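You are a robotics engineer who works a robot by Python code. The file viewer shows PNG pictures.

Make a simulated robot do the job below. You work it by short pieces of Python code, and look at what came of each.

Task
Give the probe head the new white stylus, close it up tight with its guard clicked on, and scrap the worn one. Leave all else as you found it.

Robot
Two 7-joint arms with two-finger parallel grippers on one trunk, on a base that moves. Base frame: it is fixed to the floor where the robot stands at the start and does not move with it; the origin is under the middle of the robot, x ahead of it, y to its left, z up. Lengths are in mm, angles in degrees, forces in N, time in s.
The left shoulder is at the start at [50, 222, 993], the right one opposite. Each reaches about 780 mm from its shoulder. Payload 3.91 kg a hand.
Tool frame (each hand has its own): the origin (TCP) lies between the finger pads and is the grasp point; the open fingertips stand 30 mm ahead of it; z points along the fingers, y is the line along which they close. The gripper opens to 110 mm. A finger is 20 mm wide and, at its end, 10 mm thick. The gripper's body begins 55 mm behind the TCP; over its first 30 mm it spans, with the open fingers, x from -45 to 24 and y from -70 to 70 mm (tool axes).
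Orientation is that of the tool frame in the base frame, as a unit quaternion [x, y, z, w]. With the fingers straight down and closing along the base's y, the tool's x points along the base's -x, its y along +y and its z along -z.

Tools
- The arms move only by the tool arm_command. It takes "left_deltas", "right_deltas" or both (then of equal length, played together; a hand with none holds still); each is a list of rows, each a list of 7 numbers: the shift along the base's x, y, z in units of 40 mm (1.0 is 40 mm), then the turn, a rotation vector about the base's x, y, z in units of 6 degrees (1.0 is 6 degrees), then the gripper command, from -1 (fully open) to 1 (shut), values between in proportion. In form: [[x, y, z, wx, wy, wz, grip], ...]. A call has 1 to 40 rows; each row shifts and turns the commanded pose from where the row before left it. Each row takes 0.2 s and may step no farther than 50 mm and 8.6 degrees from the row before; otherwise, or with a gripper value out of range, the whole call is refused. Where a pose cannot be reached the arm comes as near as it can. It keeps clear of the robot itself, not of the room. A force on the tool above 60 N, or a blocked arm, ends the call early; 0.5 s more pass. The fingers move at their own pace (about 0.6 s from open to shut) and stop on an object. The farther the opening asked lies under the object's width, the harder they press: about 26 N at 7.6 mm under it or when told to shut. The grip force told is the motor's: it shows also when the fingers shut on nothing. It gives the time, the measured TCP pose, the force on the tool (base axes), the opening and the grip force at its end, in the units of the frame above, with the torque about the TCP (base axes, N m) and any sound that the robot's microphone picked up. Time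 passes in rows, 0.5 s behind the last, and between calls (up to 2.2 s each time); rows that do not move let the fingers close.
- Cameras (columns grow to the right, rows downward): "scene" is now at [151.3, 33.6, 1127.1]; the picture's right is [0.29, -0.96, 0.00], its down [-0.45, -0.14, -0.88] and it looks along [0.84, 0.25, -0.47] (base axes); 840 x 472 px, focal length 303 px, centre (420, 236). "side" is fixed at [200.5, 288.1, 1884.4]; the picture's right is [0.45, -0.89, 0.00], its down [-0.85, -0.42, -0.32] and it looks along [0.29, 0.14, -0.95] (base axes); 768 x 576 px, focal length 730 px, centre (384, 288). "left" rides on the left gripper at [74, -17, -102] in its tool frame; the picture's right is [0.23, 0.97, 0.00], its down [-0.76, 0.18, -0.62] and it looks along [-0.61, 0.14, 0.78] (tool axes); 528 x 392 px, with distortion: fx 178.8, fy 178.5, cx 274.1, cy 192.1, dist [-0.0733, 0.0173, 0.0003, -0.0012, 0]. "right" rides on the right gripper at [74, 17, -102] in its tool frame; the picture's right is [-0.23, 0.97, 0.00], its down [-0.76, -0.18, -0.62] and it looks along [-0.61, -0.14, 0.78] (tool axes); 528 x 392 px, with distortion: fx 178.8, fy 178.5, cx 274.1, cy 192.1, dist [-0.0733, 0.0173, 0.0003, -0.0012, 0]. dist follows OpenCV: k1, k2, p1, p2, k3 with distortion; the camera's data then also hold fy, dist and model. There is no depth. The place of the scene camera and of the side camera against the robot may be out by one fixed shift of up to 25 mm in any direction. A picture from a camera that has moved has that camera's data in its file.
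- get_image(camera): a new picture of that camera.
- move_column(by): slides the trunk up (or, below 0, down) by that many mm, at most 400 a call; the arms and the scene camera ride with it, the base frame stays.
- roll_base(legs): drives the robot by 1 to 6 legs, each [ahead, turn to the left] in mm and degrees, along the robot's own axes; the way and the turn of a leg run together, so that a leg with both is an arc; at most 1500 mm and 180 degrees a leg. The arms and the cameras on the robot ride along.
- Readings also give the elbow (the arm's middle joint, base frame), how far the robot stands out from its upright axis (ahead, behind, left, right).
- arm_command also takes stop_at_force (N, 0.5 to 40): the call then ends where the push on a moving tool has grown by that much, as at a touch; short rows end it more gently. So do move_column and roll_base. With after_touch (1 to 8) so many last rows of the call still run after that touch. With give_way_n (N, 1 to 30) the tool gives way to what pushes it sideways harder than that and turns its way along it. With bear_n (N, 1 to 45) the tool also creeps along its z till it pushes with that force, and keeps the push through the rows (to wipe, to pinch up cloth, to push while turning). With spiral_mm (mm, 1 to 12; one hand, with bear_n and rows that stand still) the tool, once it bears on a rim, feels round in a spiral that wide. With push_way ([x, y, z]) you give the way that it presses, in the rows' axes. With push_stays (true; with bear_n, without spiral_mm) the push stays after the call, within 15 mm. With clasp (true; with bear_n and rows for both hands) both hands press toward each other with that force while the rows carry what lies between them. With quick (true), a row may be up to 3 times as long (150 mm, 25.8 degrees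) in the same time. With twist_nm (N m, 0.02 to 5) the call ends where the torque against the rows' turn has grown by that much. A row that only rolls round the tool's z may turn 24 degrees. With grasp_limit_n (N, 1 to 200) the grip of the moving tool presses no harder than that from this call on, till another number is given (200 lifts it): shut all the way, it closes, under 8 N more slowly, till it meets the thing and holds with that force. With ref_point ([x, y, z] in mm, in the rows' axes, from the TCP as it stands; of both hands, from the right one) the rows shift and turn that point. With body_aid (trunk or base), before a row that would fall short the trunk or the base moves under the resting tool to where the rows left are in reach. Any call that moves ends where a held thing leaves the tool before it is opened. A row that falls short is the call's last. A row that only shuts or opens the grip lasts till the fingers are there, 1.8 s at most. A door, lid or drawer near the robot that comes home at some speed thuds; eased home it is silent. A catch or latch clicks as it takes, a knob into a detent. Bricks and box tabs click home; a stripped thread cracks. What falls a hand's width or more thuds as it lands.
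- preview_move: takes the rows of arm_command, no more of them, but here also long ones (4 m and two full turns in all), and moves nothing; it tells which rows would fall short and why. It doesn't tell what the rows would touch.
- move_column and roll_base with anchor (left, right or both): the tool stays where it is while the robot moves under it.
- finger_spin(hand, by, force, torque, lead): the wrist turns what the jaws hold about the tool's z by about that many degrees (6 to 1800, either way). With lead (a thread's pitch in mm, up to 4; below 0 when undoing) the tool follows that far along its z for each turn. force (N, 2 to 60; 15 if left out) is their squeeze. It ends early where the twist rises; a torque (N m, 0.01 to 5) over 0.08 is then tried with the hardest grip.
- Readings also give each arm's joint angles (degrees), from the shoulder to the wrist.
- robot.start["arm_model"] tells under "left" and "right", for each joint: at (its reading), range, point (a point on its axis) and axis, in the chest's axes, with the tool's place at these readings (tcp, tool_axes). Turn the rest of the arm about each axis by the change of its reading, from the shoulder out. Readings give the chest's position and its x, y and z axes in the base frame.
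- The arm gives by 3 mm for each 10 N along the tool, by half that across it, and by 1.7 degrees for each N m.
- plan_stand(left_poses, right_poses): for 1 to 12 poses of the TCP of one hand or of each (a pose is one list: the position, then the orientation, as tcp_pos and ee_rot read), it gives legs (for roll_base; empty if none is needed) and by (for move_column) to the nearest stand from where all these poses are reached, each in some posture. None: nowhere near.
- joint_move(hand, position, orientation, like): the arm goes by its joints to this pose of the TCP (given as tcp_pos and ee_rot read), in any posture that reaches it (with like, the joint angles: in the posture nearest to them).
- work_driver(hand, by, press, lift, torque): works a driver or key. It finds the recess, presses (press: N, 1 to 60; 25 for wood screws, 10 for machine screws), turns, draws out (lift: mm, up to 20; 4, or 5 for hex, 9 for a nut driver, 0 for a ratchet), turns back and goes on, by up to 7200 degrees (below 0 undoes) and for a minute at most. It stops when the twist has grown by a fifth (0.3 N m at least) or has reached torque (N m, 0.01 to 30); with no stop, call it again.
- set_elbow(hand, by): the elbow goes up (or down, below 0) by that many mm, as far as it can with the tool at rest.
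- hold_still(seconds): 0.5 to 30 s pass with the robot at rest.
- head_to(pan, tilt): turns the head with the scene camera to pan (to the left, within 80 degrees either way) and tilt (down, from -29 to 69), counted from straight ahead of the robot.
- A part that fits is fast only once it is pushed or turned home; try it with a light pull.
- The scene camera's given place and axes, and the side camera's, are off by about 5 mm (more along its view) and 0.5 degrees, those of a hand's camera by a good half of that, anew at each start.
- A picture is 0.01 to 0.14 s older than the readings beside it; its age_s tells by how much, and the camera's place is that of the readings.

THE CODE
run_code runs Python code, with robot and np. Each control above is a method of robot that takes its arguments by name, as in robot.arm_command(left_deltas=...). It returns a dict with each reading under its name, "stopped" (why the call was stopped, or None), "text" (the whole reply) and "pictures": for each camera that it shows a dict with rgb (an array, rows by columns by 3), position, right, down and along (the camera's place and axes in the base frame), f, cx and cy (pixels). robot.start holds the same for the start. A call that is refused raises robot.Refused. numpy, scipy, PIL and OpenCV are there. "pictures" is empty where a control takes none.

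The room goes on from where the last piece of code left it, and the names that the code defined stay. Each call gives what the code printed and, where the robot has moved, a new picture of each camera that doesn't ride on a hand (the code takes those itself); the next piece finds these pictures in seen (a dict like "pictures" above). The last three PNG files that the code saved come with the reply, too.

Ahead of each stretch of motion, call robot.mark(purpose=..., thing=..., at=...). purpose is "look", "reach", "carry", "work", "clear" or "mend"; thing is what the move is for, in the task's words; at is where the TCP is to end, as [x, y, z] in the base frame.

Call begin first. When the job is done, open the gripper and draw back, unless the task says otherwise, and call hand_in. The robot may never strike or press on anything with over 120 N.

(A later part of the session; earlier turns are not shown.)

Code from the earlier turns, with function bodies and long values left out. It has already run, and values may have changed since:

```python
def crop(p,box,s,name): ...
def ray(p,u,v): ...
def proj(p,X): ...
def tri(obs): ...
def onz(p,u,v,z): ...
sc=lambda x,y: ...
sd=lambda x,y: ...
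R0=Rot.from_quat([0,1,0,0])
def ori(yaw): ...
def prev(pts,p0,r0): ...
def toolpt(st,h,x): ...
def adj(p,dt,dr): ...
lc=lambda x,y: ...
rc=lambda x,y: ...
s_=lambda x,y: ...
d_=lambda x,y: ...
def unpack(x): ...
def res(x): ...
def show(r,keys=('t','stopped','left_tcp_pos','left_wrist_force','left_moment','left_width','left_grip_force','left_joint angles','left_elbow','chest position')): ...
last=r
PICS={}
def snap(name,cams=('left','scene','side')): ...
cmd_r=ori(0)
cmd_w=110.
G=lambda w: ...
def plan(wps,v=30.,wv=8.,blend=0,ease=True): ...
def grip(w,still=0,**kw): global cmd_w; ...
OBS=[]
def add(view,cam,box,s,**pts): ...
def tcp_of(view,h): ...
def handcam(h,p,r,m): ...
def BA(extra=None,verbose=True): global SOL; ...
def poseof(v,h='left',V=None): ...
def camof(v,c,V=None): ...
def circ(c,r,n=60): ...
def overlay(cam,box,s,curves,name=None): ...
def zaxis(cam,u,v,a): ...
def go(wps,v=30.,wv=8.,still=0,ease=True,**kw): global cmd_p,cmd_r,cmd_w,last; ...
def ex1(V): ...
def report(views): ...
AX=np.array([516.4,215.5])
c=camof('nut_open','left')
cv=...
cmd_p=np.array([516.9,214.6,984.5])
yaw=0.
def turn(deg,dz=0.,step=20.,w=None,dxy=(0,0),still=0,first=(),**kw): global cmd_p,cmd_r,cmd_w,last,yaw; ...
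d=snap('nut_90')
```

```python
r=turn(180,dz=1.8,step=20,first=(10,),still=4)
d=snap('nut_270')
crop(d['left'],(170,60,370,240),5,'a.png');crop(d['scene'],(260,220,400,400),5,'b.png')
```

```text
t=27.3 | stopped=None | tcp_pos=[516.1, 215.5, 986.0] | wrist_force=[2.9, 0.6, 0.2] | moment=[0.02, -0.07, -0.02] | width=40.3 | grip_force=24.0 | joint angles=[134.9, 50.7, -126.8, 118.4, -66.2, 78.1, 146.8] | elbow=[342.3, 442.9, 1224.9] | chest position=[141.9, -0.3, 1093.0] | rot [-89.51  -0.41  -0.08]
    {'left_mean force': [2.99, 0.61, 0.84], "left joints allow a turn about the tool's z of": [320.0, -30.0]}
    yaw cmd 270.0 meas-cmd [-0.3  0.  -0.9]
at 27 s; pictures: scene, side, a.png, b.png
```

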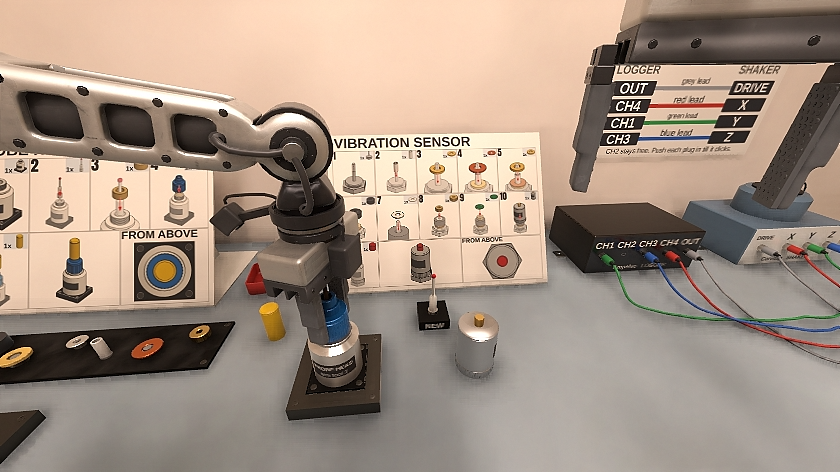

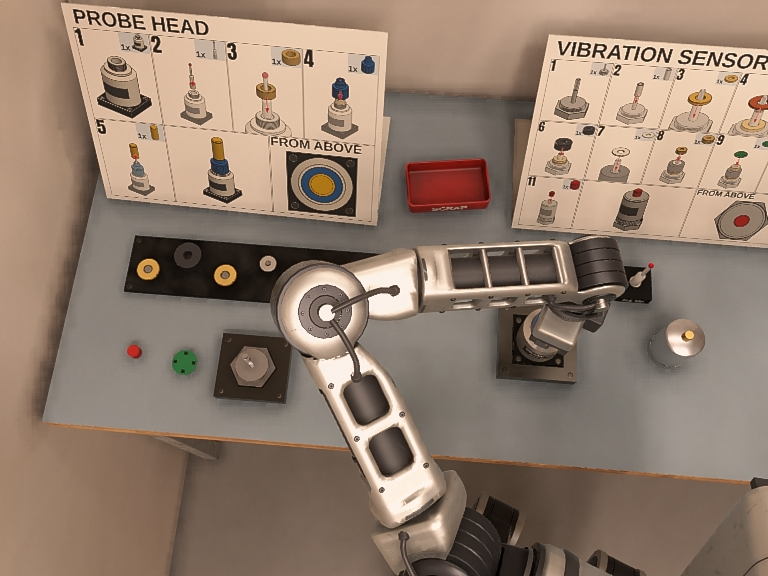

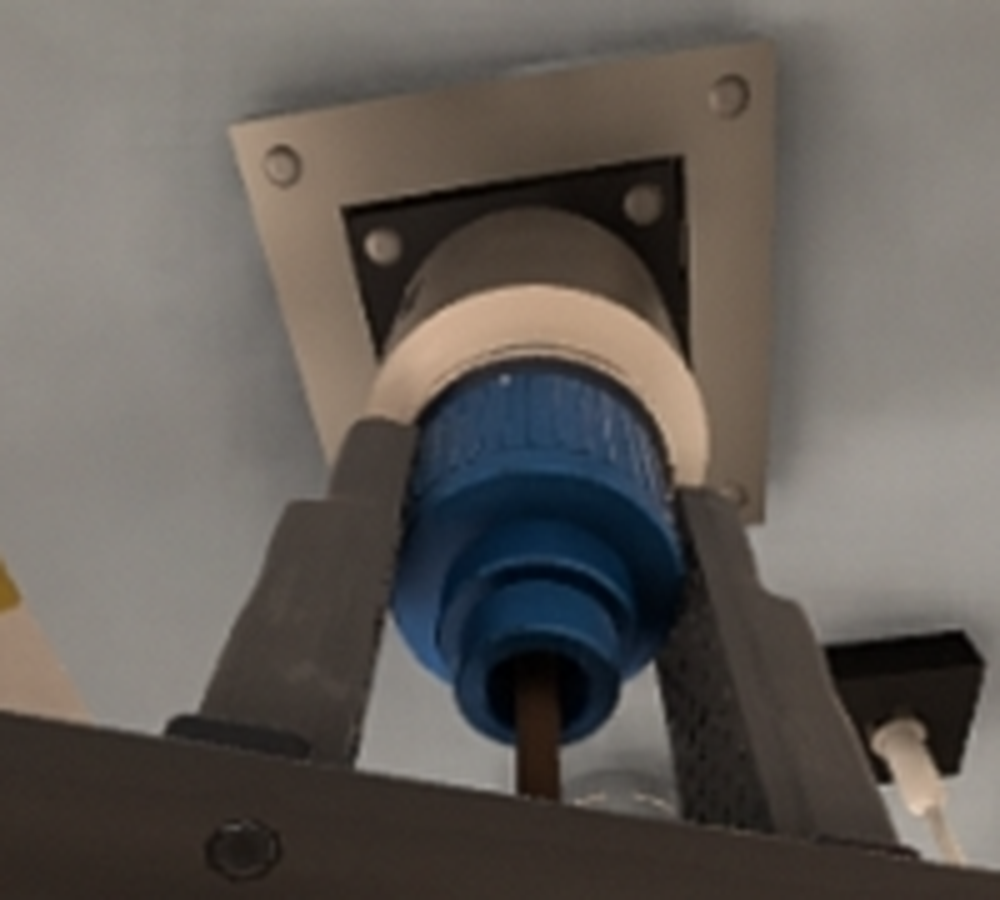

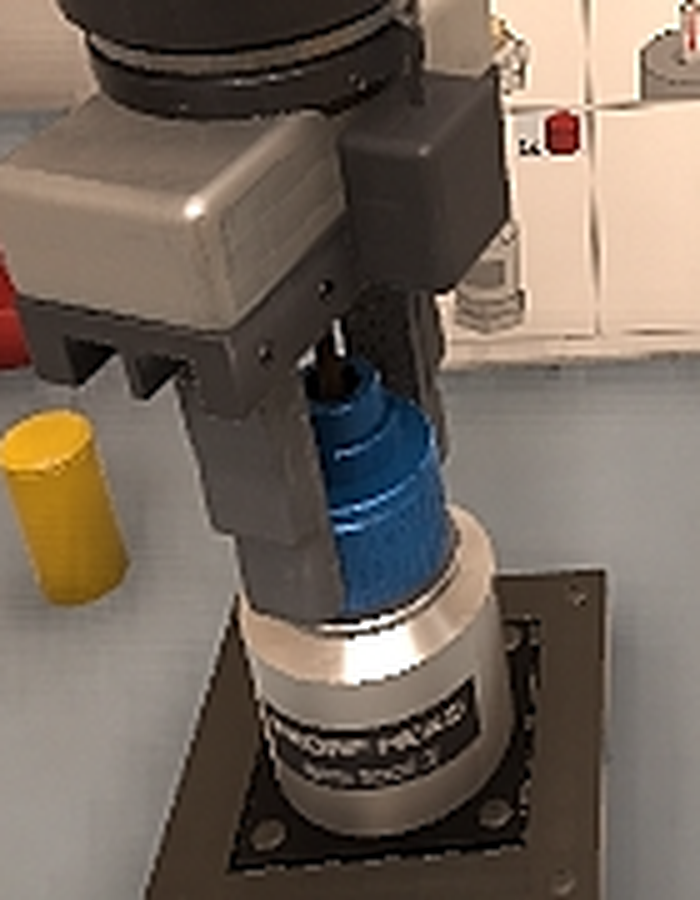

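```python
grip(50)
r=turn(-270,step=23,first=(12,),dxy=(0.15,-0.2))
r=grip(0,still=2)
r=turn(270,dz=3.4,step=21,first=(10,),still=3)
d=snap('nut_540')
crop(d['left'],(170,60,370,240),5,'a.png');crop(d['scene'],(260,220,400,400),5,'b.png')
```

```text
t=27.9 | stopped=None | tcp_pos=[515.9, 215.6, 985.9] | wrist_force=[0.6, -0.3, 0.3] | moment=[0.01, 0.0, -0.02] | width=50.6 | grip_force=0.0 | joint angles=[134.7, 50.6, -126.7, 117.9, -65.7, 78.4, 146.0] | elbow=[341.7, 443.3, 1223.6] | chest position=[141.7, -0.3, 1093.0] | rot [-90.     0.16  -0.16]
    {'left_mean force': [1.26, -0.06, 0.25], "left joints allow a turn about the tool's z of": [320.0, -30.0]}
    rows 1 meas-cmd [-0.5  0.1 -1. ]
t=30.9 | stopped=None | tcp_pos=[517.5, 215.9, 985.6] | wrist_force=[-0.1, -0.4, 0.3] | moment=[0.0, -0.02, -0.02] | width=50.6 | grip_force=0.1 | joint angles=[114.7, 56.0, -102.3, 118.0, -74.2, 90.8, -119.3] | elbow=[360.7, 456.9, 1163.3] | chest position=[141.7, -0.3, 1093.5] | rot [-0.   -0.23 -0.11]
    {"left joints allow a turn about the tool's z of": [50.0, -300.0]}
    yaw cmd 0.0 meas-cmd [ 0.95  0.6  -1.3 ]
t=31.9 | stopped=None | tcp_pos=[517.4, 215.6, 985.5] | wrist_force=[-0.4, 0.4, 0.1] | moment=[0.01, -0.02, -0.03] | width=40.6 | grip_force=26.1 | joint angles=[114.7, 55.9, -102.3, 118.0, -74.2, 90.8, -119.2] | elbow=[360.7, 456.9, 1163.3] | chest position=[141.7, -0.3, 1093.5] | rot [ 0.11 -0.23 -0.11]
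    {'left_mean force': [0.06, -0.04, 0.04], "left joints allow a turn about the tool's z of": [50.0, -300.0]}
    rows 3 meas-cmd [ 0.85  0.3  -1.4 ]
t=35.4 | stopped=None | tcp_pos=[518.0, 214.3, 988.3] | wrist_force=[-0.3, -0.5, -6.8] | moment=[-0.14, -0.03, -0.02] | width=40.6 | grip_force=25.9 | joint angles=[135.6, 49.9, -127.5, 117.6, -65.0, 78.1, 145.9] | elbow=[345.7, 441.5, 1228.4] | chest position=[142.0, 0.4, 1091.9] | rot [-89.76   0.16  -0.16]
    {'left_mean force': [-0.28, -1.21, -6.6], "left joints allow a turn about the tool's z of": [320.0, -30.0]}
    yaw cmd 270.0 meas-cmd [ 1.45 -1.   -2.  ]
at 35 s; pictures: scene, side, a.png, b.png
```

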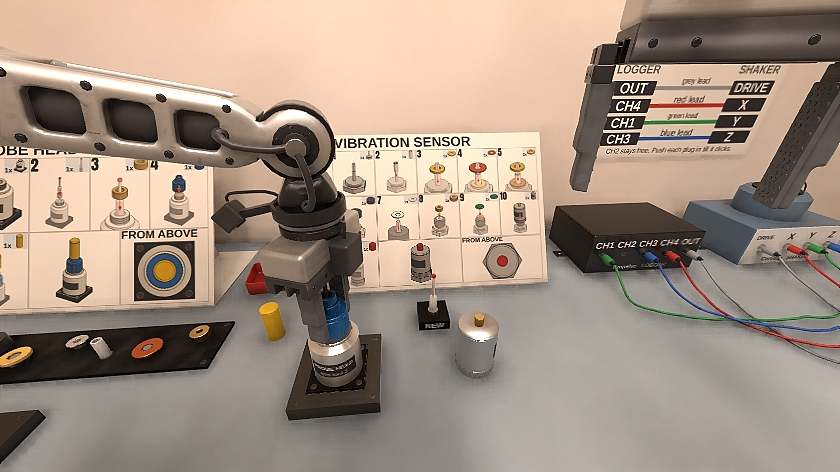

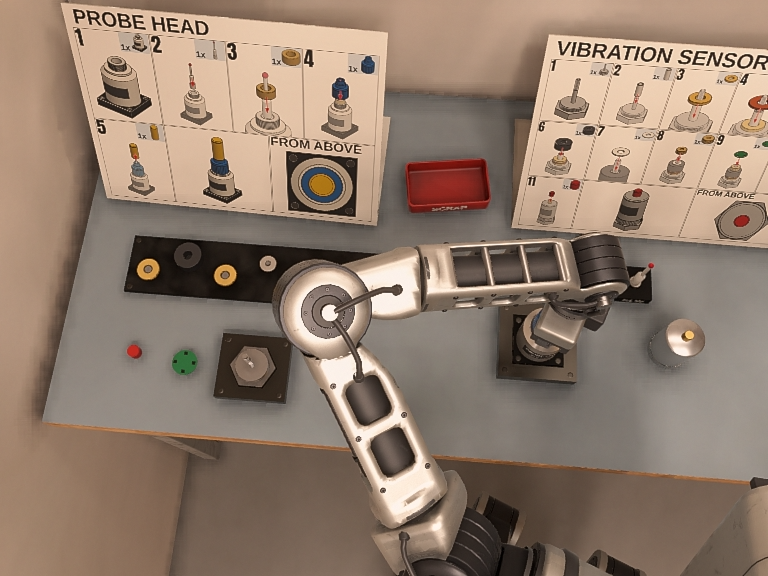

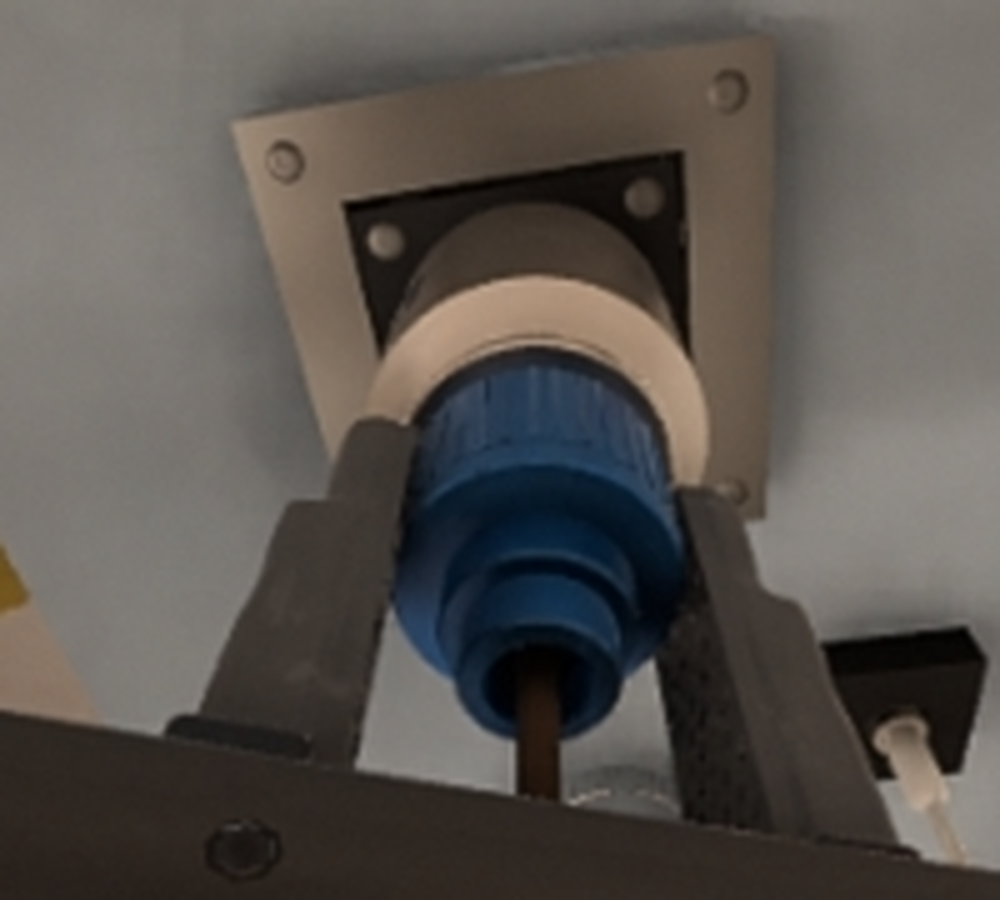

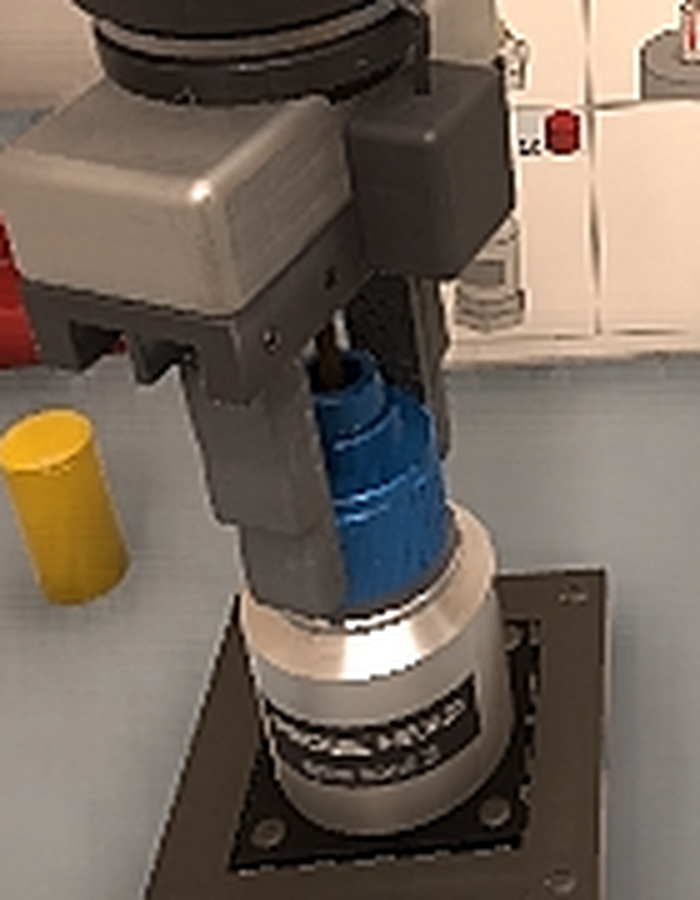

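```python
grip(50)
r=turn(-270,step=23,first=(12,),dz=-1.6)
r=grip(0,still=1); snap('nut_540g')
r=turn(270,dz=3.2,step=21,first=(10,),still=3)
d=snap('nut_810')
crop(d['left'],(170,60,370,240),5,'a.png');crop(d['scene'],(260,220,400,400),5,'b.png')
```

```text
t=36.4 | stopped=None | tcp_pos=[518.1, 214.4, 988.4] | wrist_force=[0.1, 0.1, 0.1] | moment=[0.01, -0.03, 0.02] | width=50.6 | grip_force=0.0 | joint angles=[135.5, 50.1, -127.4, 117.7, -65.1, 78.0, 145.8] | elbow=[343.7, 440.5, 1227.9] | chest position=[141.7, 0.3, 1092.0] | rot [-89.84   0.08  -0.24]
    {'left_mean force': [-0.32, 0.55, -0.05], "left joints allow a turn about the tool's z of": [320.0, -30.0]}
    rows 1 meas-cmd [ 1.55 -0.9  -1.9 ]
t=39.6 | stopped=None | tcp_pos=[516.4, 216.1, 988.6] | wrist_force=[-0.3, -0.1, -1.3] | moment=[0.01, 0.01, 0.02] | width=50.6 | grip_force=0.0 | joint angles=[114.7, 56.0, -101.6, 117.7, -73.8, 91.6, -119.6] | elbow=[358.3, 456.4, 1164.8] | chest position=[141.7, 0.3, 1091.9] | rot [-0.23 -0.11 -0.11]
    {"left joints allow a turn about the tool's z of": [50.0, -300.0]}
    yaw cmd 0.0 meas-cmd [-0.15  0.8  -0.1 ]
t=40.3 | stopped=None | tcp_pos=[516.8, 213.8, 988.9] | wrist_force=[0.3, 0.3, -1.0] | moment=[0.0, 0.0, -0.03] | width=40.4 | grip_force=25.9 | joint angles=[114.6, 55.9, -101.6, 117.7, -73.8, 91.6, -119.3] | elbow=[359.7, 456.8, 1165.0] | chest position=[141.7, 0.3, 1091.9] | rot [ 0.    0.   -0.11]
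    {'left_mean force': [0.03, -0.29, 0.02], "left joints allow a turn about the tool's z of": [50.0, -300.0]}
    rows 2 meas-cmd [ 0.25 -1.5   0.2 ]
t=43.8 | stopped=None | tcp_pos=[516.8, 214.7, 990.3] | wrist_force=[-1.0, -0.1, -3.4] | moment=[-0.01, -0.02, -0.02] | width=40.4 | grip_force=25.8 | joint angles=[135.9, 50.0, -127.2, 117.5, -64.7, 78.6, 145.6] | elbow=[342.6, 440.7, 1229.4] | chest position=[142.0, 0.9, 1092.1] | rot [-90.   0.  -0.]
    {'left_mean force': [-0.29, -0.41, -2.9], "left joints allow a turn about the tool's z of": [320.0, -30.0]}
    yaw cmd 270.0 meas-cmd [ 0.25 -0.6  -1.6 ]
at 44 s; pictures: scene, side, a.png, b.png
```

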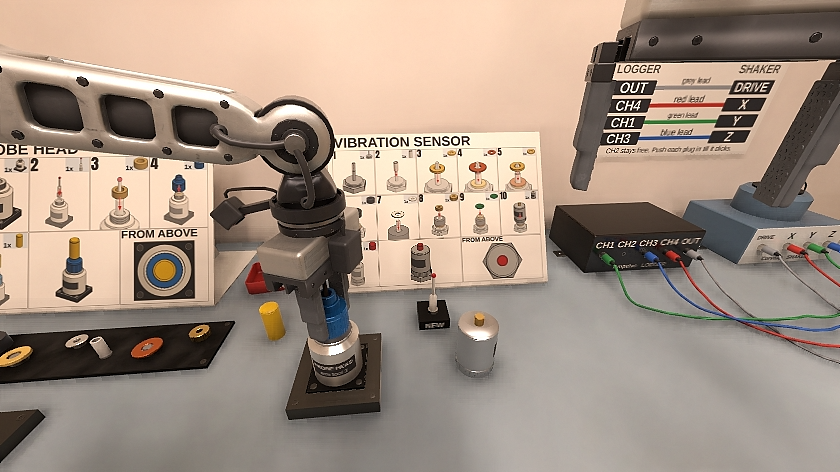

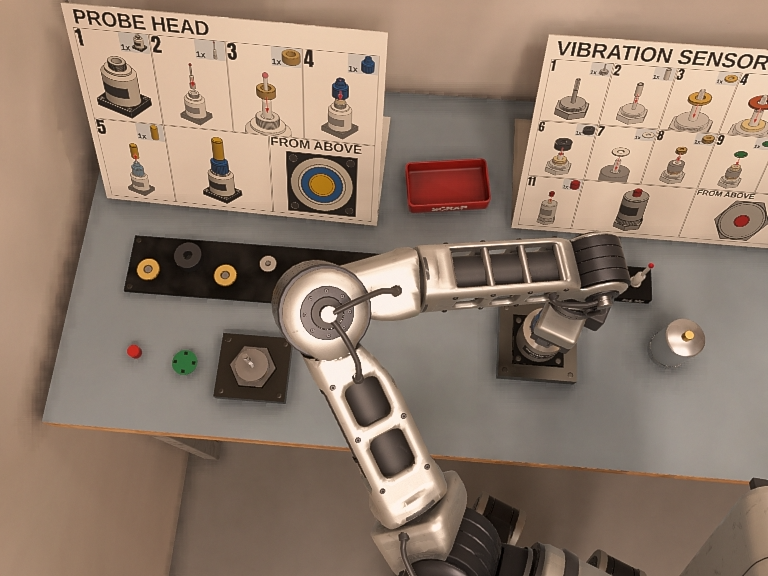

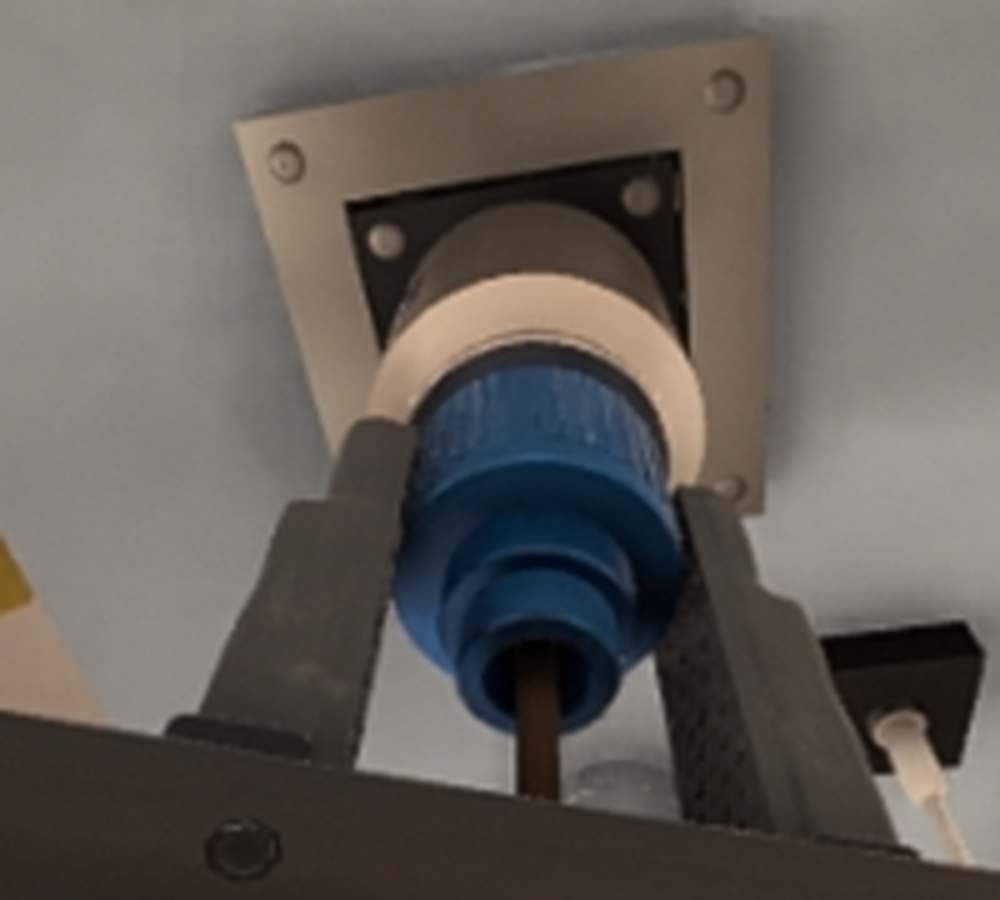

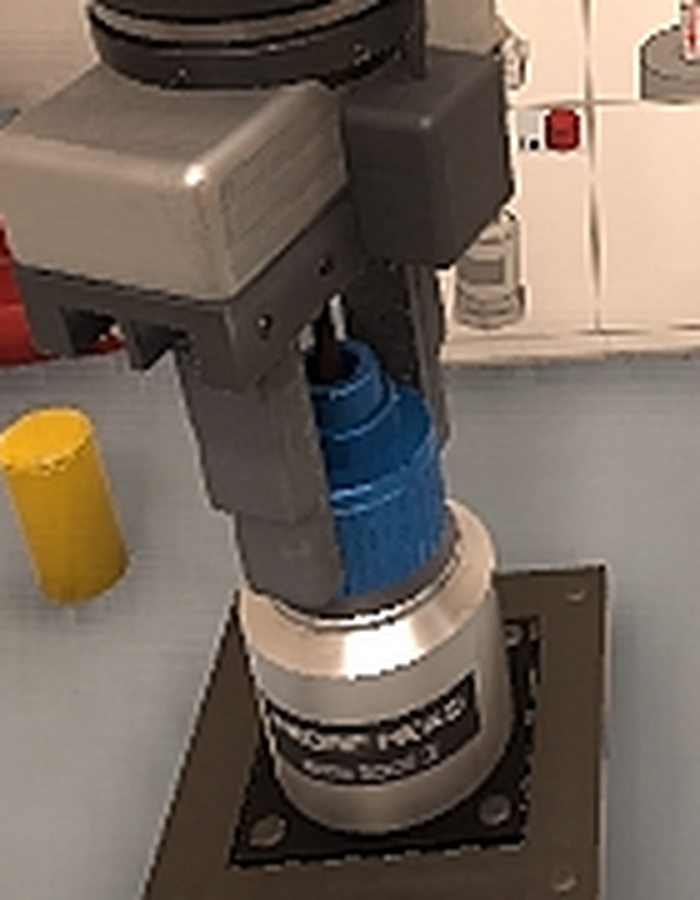

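```python
r=go([(cmd_p+[0,0,2],None,None)],still=2)
if r['left_mean force'][2]<-3:
    grip(50)
    r=turn(-270,step=23,first=(12,),dz=-3.6)
    r=grip(0,still=1); snap('nut_810g')
    r=turn(180,dz=3.2,step=21,first=(10,),still=3)
d=snap('nut_x')
crop(d['left'],(170,60,370,240),5,'a.png');crop(d['scene'],(260,220,400,400),5,'b.png')
```

```text
t=44.5 | stopped=None | tcp_pos=[517.0, 215.0, 990.7] | wrist_force=[0.6, -1.2, -7.3] | moment=[-0.03, 0.04, 0.01] | width=40.4 | grip_force=26.4 | joint angles=[135.9, 50.0, -127.1, 117.4, -64.6, 78.7, 145.5] | elbow=[342.6, 440.7, 1229.4] | chest position=[142.3, 1.1, 1092.0] | rot [-90.16   0.16  -0.16]
    {'left_mean force': [-0.35, -0.44, -6.8], "left joints allow a turn about the tool's z of": [320.0, -30.0]}
    rows 3 meas-cmd [ 0.45 -0.3  -3.2 ]
t=46.0 | stopped=None | tcp_pos=[517.1, 214.7, 990.4] | wrist_force=[-0.2, 0.2, 0.2] | moment=[0.04, 0.0, 0.01] | width=50.3 | grip_force=0.1 | joint angles=[135.8, 50.0, -127.1, 117.4, -64.8, 78.6, 145.6] | elbow=[342.6, 440.7, 1229.4] | chest position=[141.9, 0.9, 1092.1] | rot [-90.16   0.    -0.  ]
    {'left_mean force': [-0.12, 0.0, -0.14], "left joints allow a turn about the tool's z of": [320.0, -30.0]}
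    rows 1 meas-cmd [ 0.55 -0.6  -3.5 ]
t=49.0 | stopped=None | tcp_pos=[518.5, 215.8, 989.8] | wrist_force=[-0.8, -0.4, 0.5] | moment=[0.01, 0.01, 0.01] | width=50.3 | grip_force=0.1 | joint angles=[114.6, 56.0, -101.2, 117.6, -73.6, 91.9, -119.6] | elbow=[360.6, 459.3, 1164.0] | chest position=[141.8, 0.9, 1092.0] | rot [-0.11 -0.11 -0.11]
    {"left joints allow a turn about the tool's z of": [50.0, -300.0]}
    yaw cmd 0.0 meas-cmd [ 1.95  0.5  -0.5 ]
t=49.7 | stopped=None | tcp_pos=[518.4, 215.4, 989.8] | wrist_force=[0.4, -0.2, -0.2] | moment=[0.09, -0.01, 0.01] | width=40.2 | grip_force=26.0 | joint angles=[114.6, 55.9, -101.2, 117.6, -73.6, 91.9, -119.5] | elbow=[360.7, 457.7, 1162.8] | chest position=[141.9, 0.9, 1092.0] | rot [-0.11 -0.11 -0.11]
    {'left_mean force': [-0.02, -0.42, -0.26], "left joints allow a turn about the tool's z of": [50.0, -300.0]}
    rows 2 meas-cmd [ 1.85  0.1  -0.5 ]
t=52.4 | stopped=None | tcp_pos=[518.1, 215.1, 990.2] | wrist_force=[-0.6, -0.3, -6.0] | moment=[-0.04, -0.02, -0.02] | width=40.2 | grip_force=25.6 | joint angles=[128.0, 53.0, -117.1, 117.4, -68.4, 84.3, 58.0] | elbow=[351.4, 445.5, 1201.1] | chest position=[141.2, 0.2, 1090.0] | rot [180.     0.11   0.11]
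    {'left_mean force': [-0.28, -0.17, -5.93], "left joints allow a turn about the tool's z of": [230.0, -120.0]}
    yaw cmd 180.0 meas-cmd [ 1.55 -0.2  -3.3 ]
at 52 s; pictures: scene, side, a.png, b.png
```

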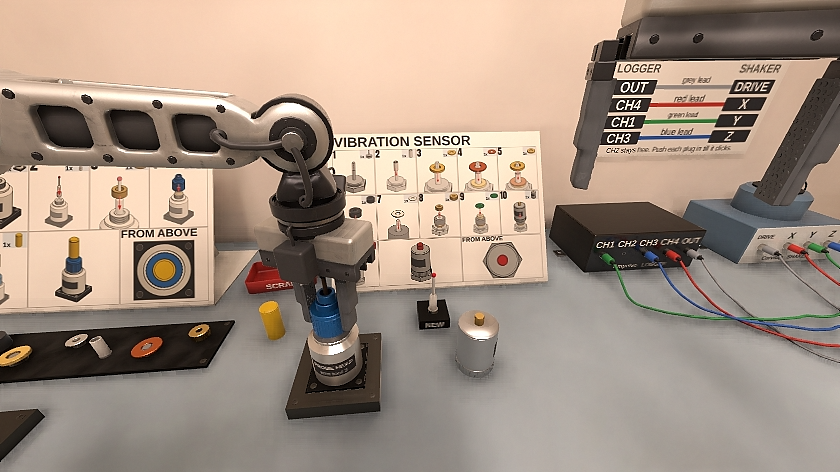

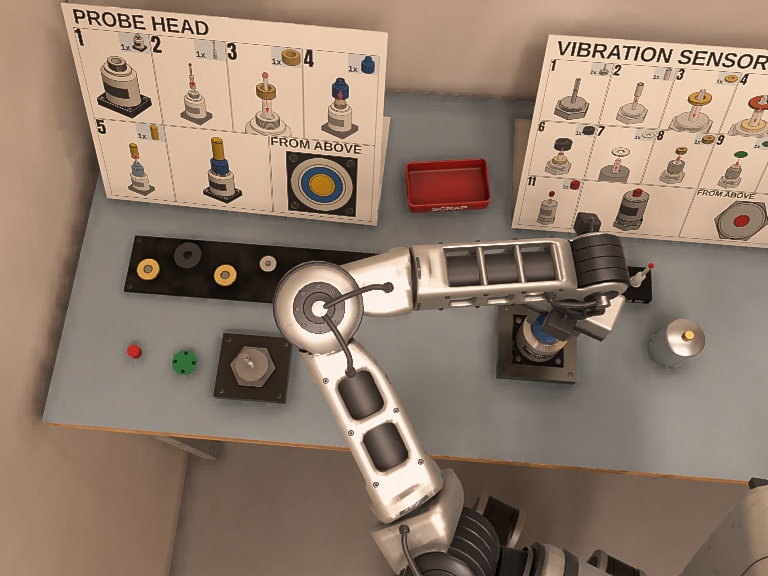

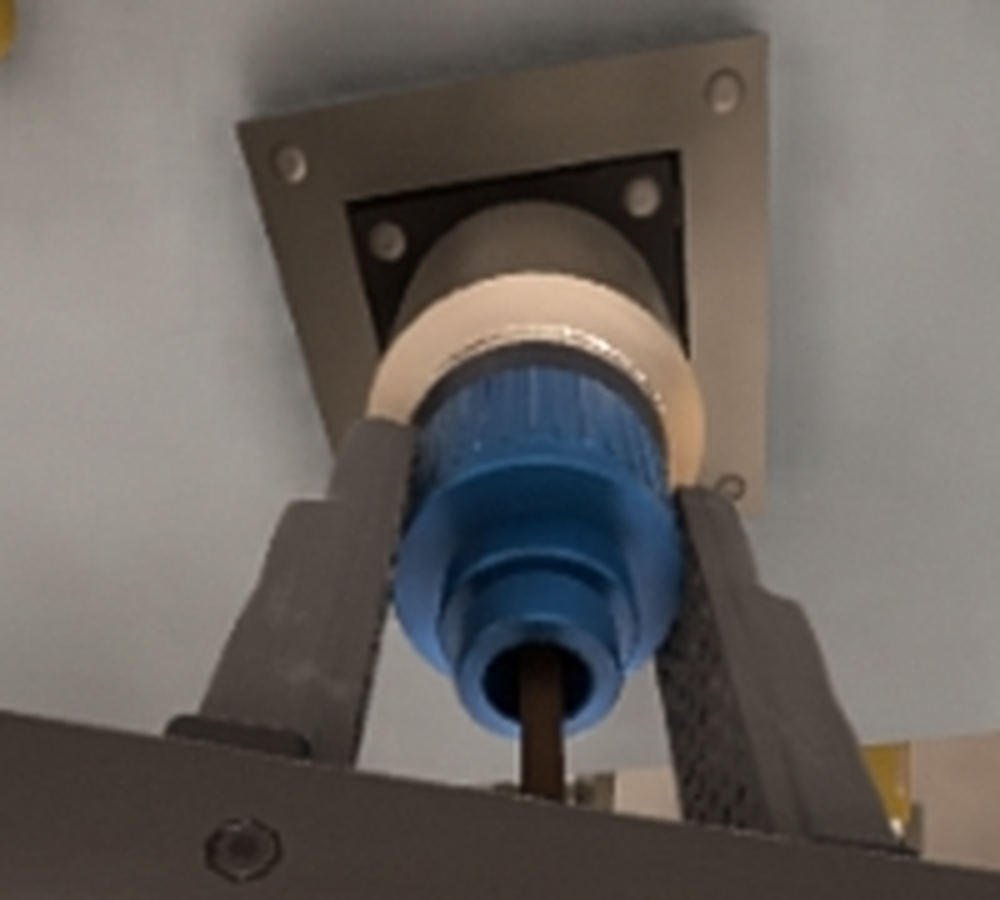

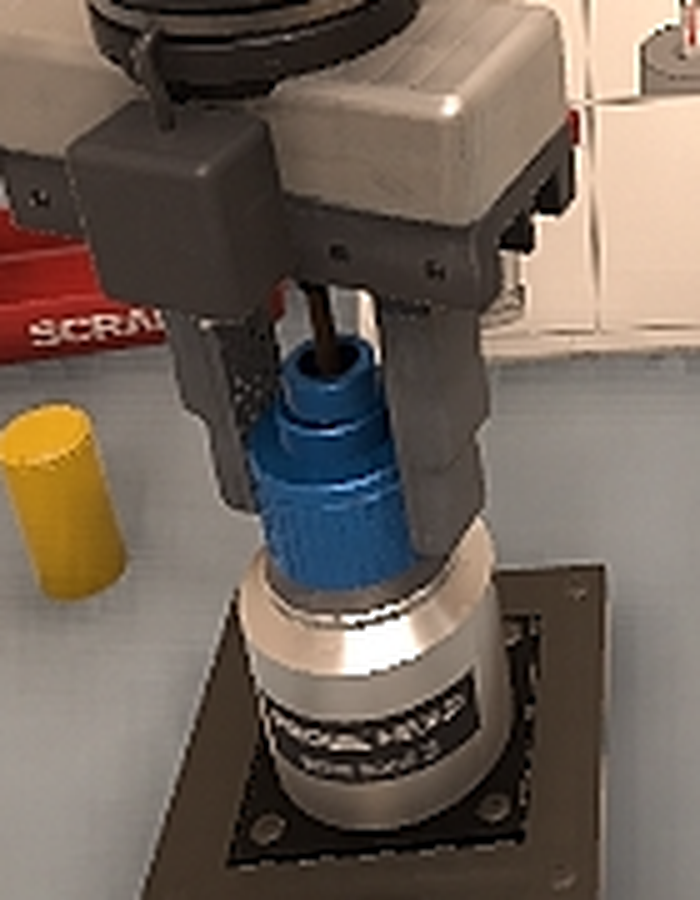

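```python
r=turn(105,dz=0.8,step=20,first=(10,),still=3)
d=snap('nut_1095')
crop(d['left'],(170,60,370,240),5,'a.png');crop(d['scene'],(260,220,400,400),5,'b.png')
```

```text
t=54.3 | stopped=None | tcp_pos=[517.9, 215.8, 992.7] | wrist_force=[-0.9, -0.1, -1.0] | moment=[0.0, 0.02, -0.01] | width=40.2 | grip_force=25.8 | joint angles=[137.5, 49.4, -128.7, 117.2, -63.6, 78.0, 159.8] | elbow=[337.8, 434.7, 1236.0] | chest position=[140.9, -0.0, 1089.7] | rot [-75.05  -0.02  -0.16]
    {'left_mean force': [-0.24, -0.09, -0.5], "left joints allow a turn about the tool's z of": [340.0, -20.0]}
    yaw cmd 285.0 meas-cmd [ 1.35  0.5  -1.6 ]
at 54 s; pictures: scene, side, a.png, b.png
```

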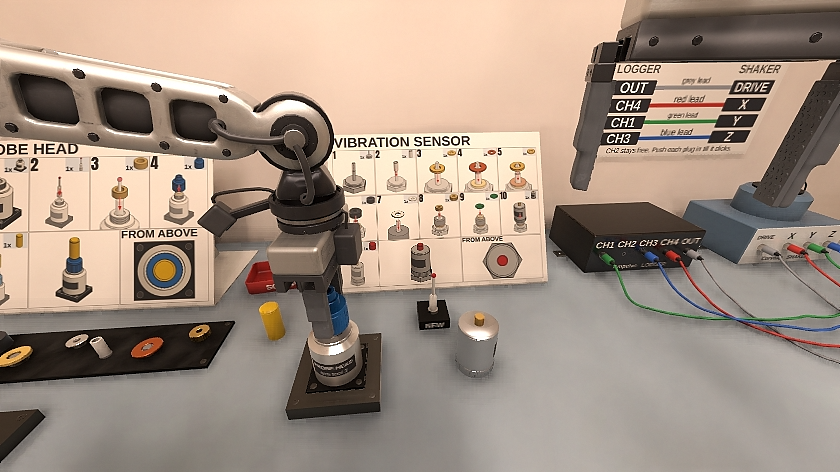

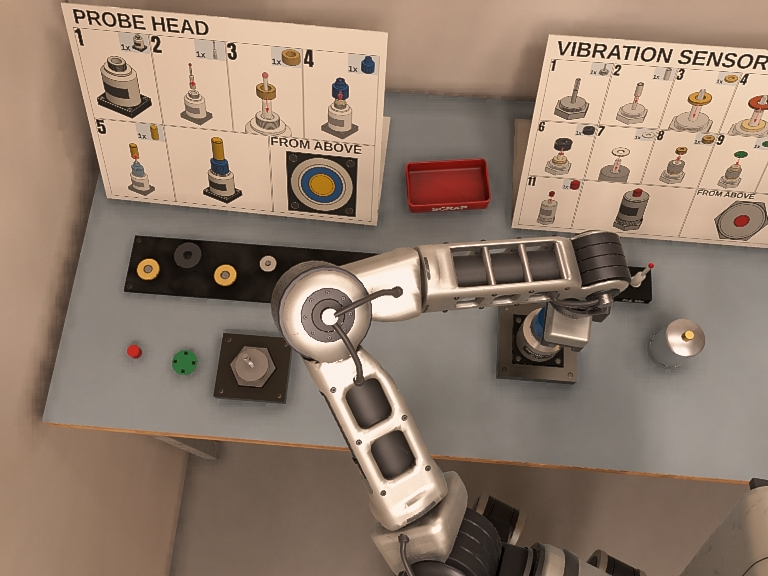

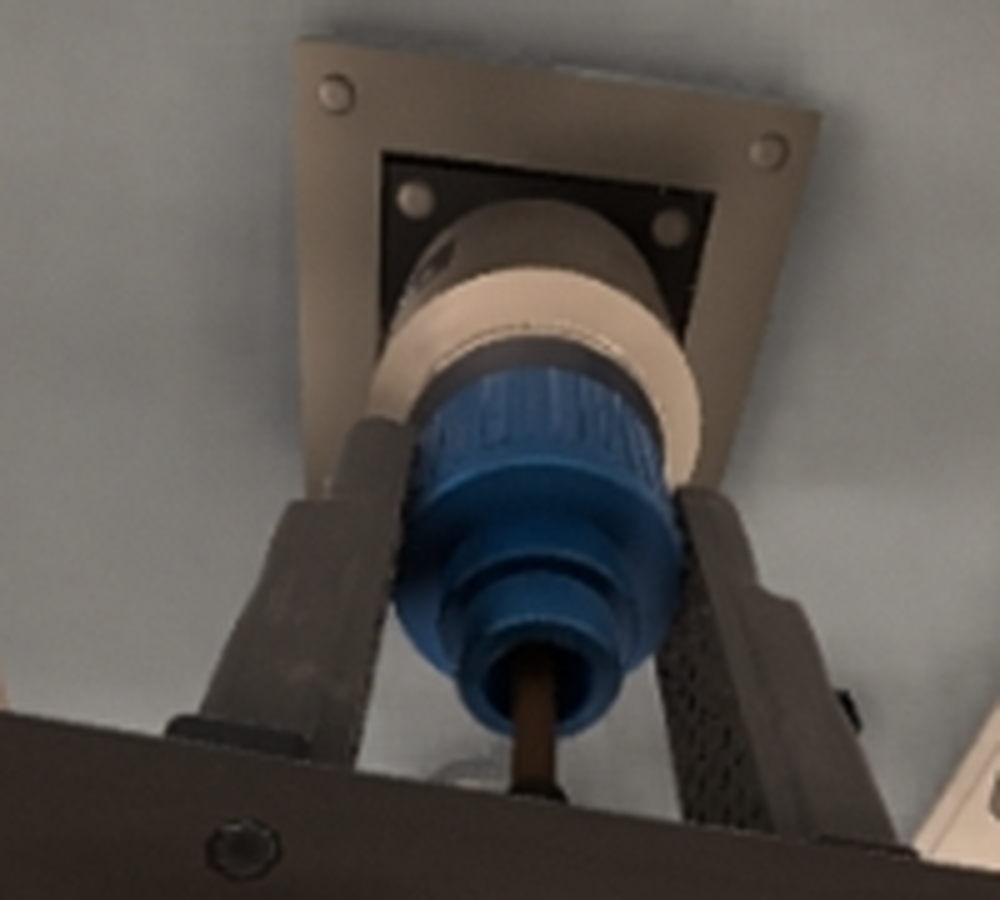

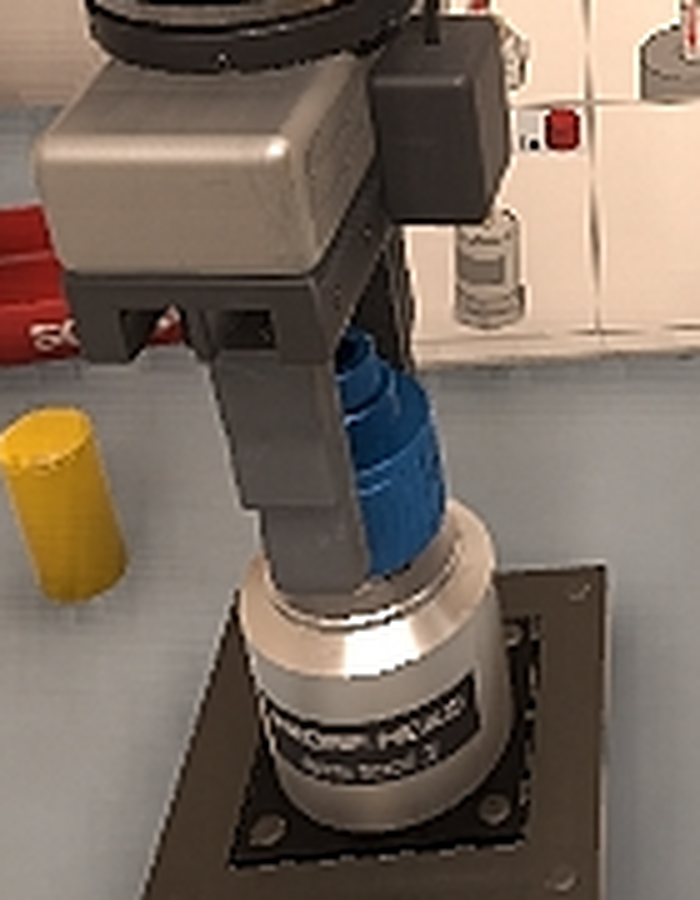

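```python
robot.mark(purpose='carry',thing='blue nut',at=[425,370,896])
cmd_p=np.array([517.0,215.5,992.7]); print(cmd_p)
r=go([((516.7,215.4,1010),None,None)],v=6,stop_at_force=8)
if not r['stopped']:
    r=go([((516.7,215.4,1082),ori(270),None)],v=22); yaw=270.
d=snap('nut_up')
crop(d['left'],(170,60,370,240),5,'a.png');crop(d['scene'],(270,220,390,380),7,'b.png');crop(d['side'],(490,280,600,390),8,'c.png')
```

```text
[517.  215.5 992.7]
t=55.5 | stopped=None | tcp_pos=[517.1, 214.8, 1009.9] | wrist_force=[0.1, 0.1, -2.1] | moment=[0.01, -0.04, 0.0] | width=40.2 | grip_force=26.6 | joint angles=[139.0, 49.4, -127.4, 116.2, -61.6, 80.3, 159.2] | elbow=[334.6, 436.1, 1236.3] | chest position=[140.9, 0.1, 1089.7] | rot [-75.05  -0.04  -0.32]
    {"left joints allow a turn about the tool's z of": [340.0, -20.0]}
    rows 4 meas-cmd [ 0.4 -0.6 -0.1]
t=56.9 | stopped=None | tcp_pos=[515.8, 216.2, 1082.8] | wrist_force=[-0.3, 0.6, -1.1] | moment=[0.04, -0.04, 0.0] | width=40.3 | grip_force=25.9 | joint angles=[142.8, 48.6, -120.0, 109.1, -55.0, 91.6, 142.1] | elbow=[325.3, 433.2, 1250.3] | chest position=[140.9, 0.2, 1089.7] | rot [-89.84   0.16  -0.32]
    {"left joints allow a turn about the tool's z of": [320.0, -40.0]}
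    rows 5 meas-cmd [-0.9  0.8  0.8]
at 57 s; pictures: scene, side, a.png, b.png, c.png
```

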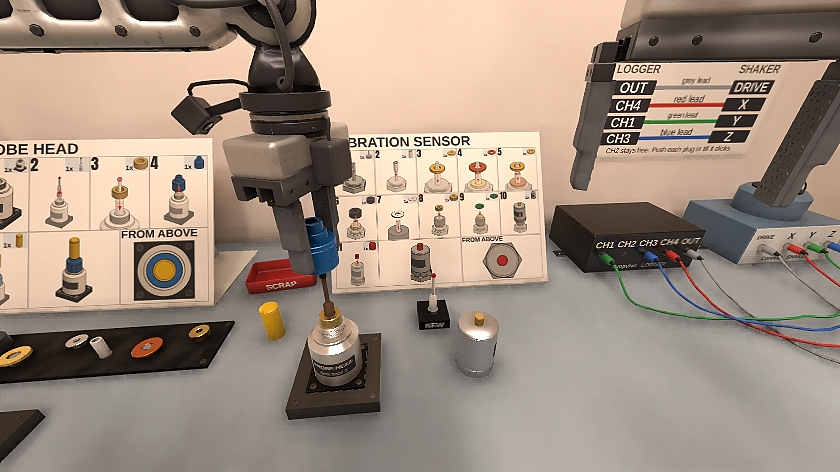

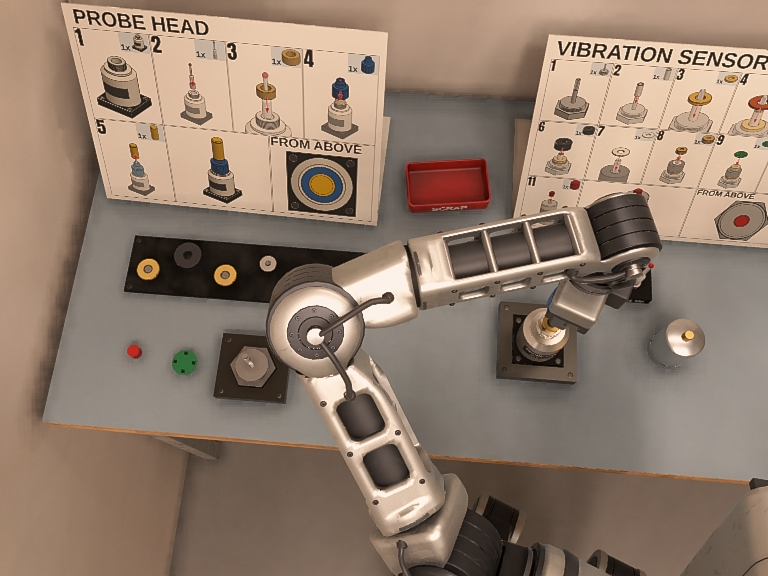

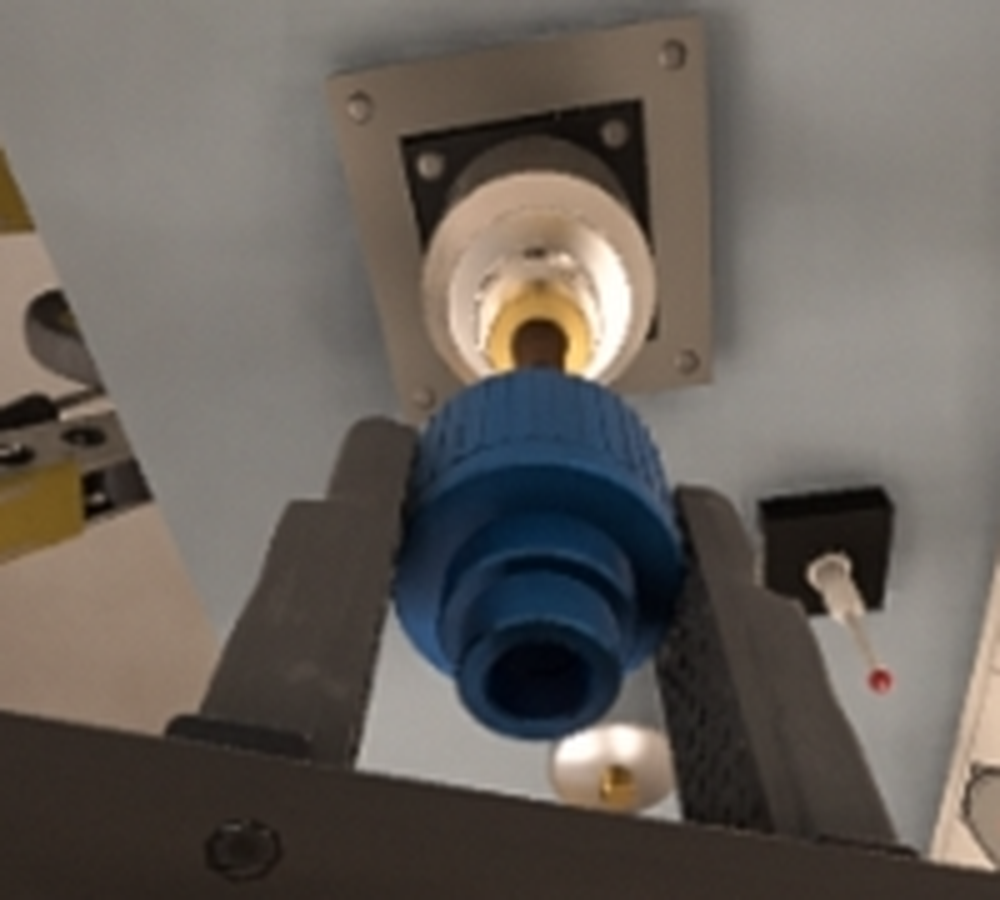

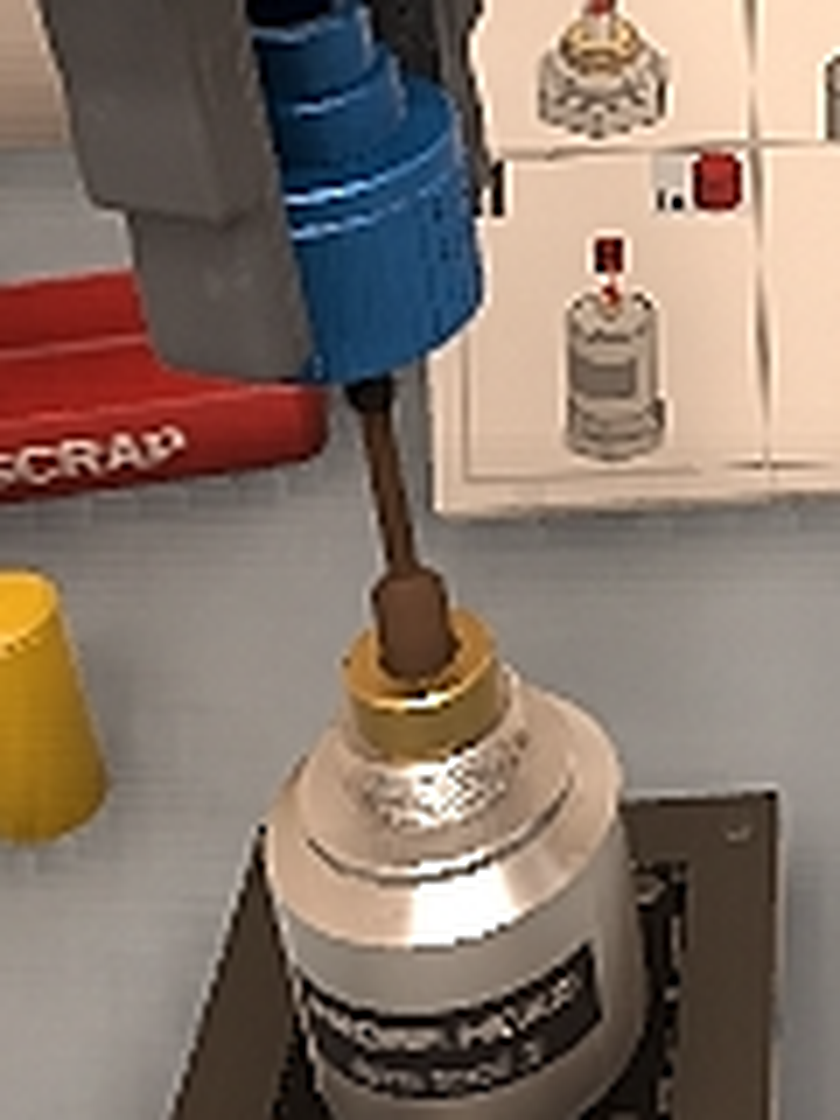

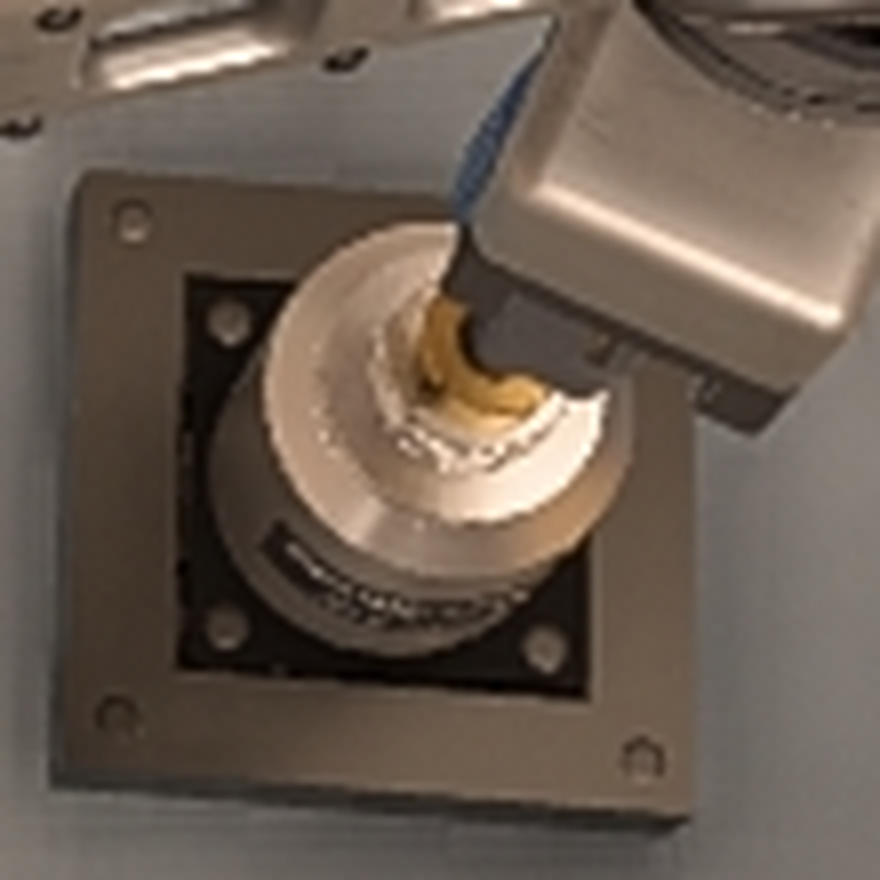

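```python
cmd_p=np.array(last['left_tcp_pos'],float)
r=go([((492,258,1082),None,None),((455,320,1045),None,None),((432,358,980),None,None),((432,358,904),None,None)],v=34)
r=go([((432,358,889),None,None)],v=1.5,ease=False,stop_at_force=2.5)
d=snap('nut_down')
crop(d['left'],(170,60,370,240),5,'a.png');crop(d['scene'],(270,250,390,380),8,'b.png');crop(d['side'],(490,280,600,390),8,'c.png')
```

```text
t=59.3 | stopped=None | tcp_pos=[431.7, 358.0, 902.7] | wrist_force=[-0.9, 0.3, -0.1] | moment=[0.01, -0.02, 0.01] | width=40.3 | grip_force=26.2 | joint angles=[128.1, 94.3, -126.9, 131.8, -91.3, 92.8, 128.5] | elbow=[195.1, 517.1, 1078.3] | chest position=[141.5, 0.4, 1093.1] | rot [-89.84   0.     0.16]
    {"left joints allow a turn about the tool's z of": [300.0, -40.0]}
    rows 10 meas-cmd [-0.3  0.  -1.3]
t=61.1 | stopped=stopped in row 7 (left hand): the force on the tool changed by as much as was asked; the commanded pose now lies on the row's line, as far along as the tool got | tcp_pos=[433.2, 357.2, 896.5] | wrist_force=[-0.6, 0.0, 0.6] | moment=[-0.01, -0.04, 0.06] | width=40.3 | grip_force=26.0 | joint angles=[127.2, 94.1, -127.2, 131.6, -91.9, 91.7, 128.6] | elbow=[192.2, 520.4, 1079.0] | chest position=[141.4, 0.4, 1093.0] | rot [-89.84   0.     0.16]
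    {"left joints allow a turn about the tool's z of": [300.0, -40.0], 'stopped in row 7 (left hand)': "the force on the tool changed by as much as was asked; the commanded pose now lies on the row's line, as far along as the tool got"}
    rows 10 meas-cmd [ 1.2 -0.8  7.5]
    (cmd z reset to measured)
at 61 s; pictures: scene, side, a.png, b.png, c.png
```

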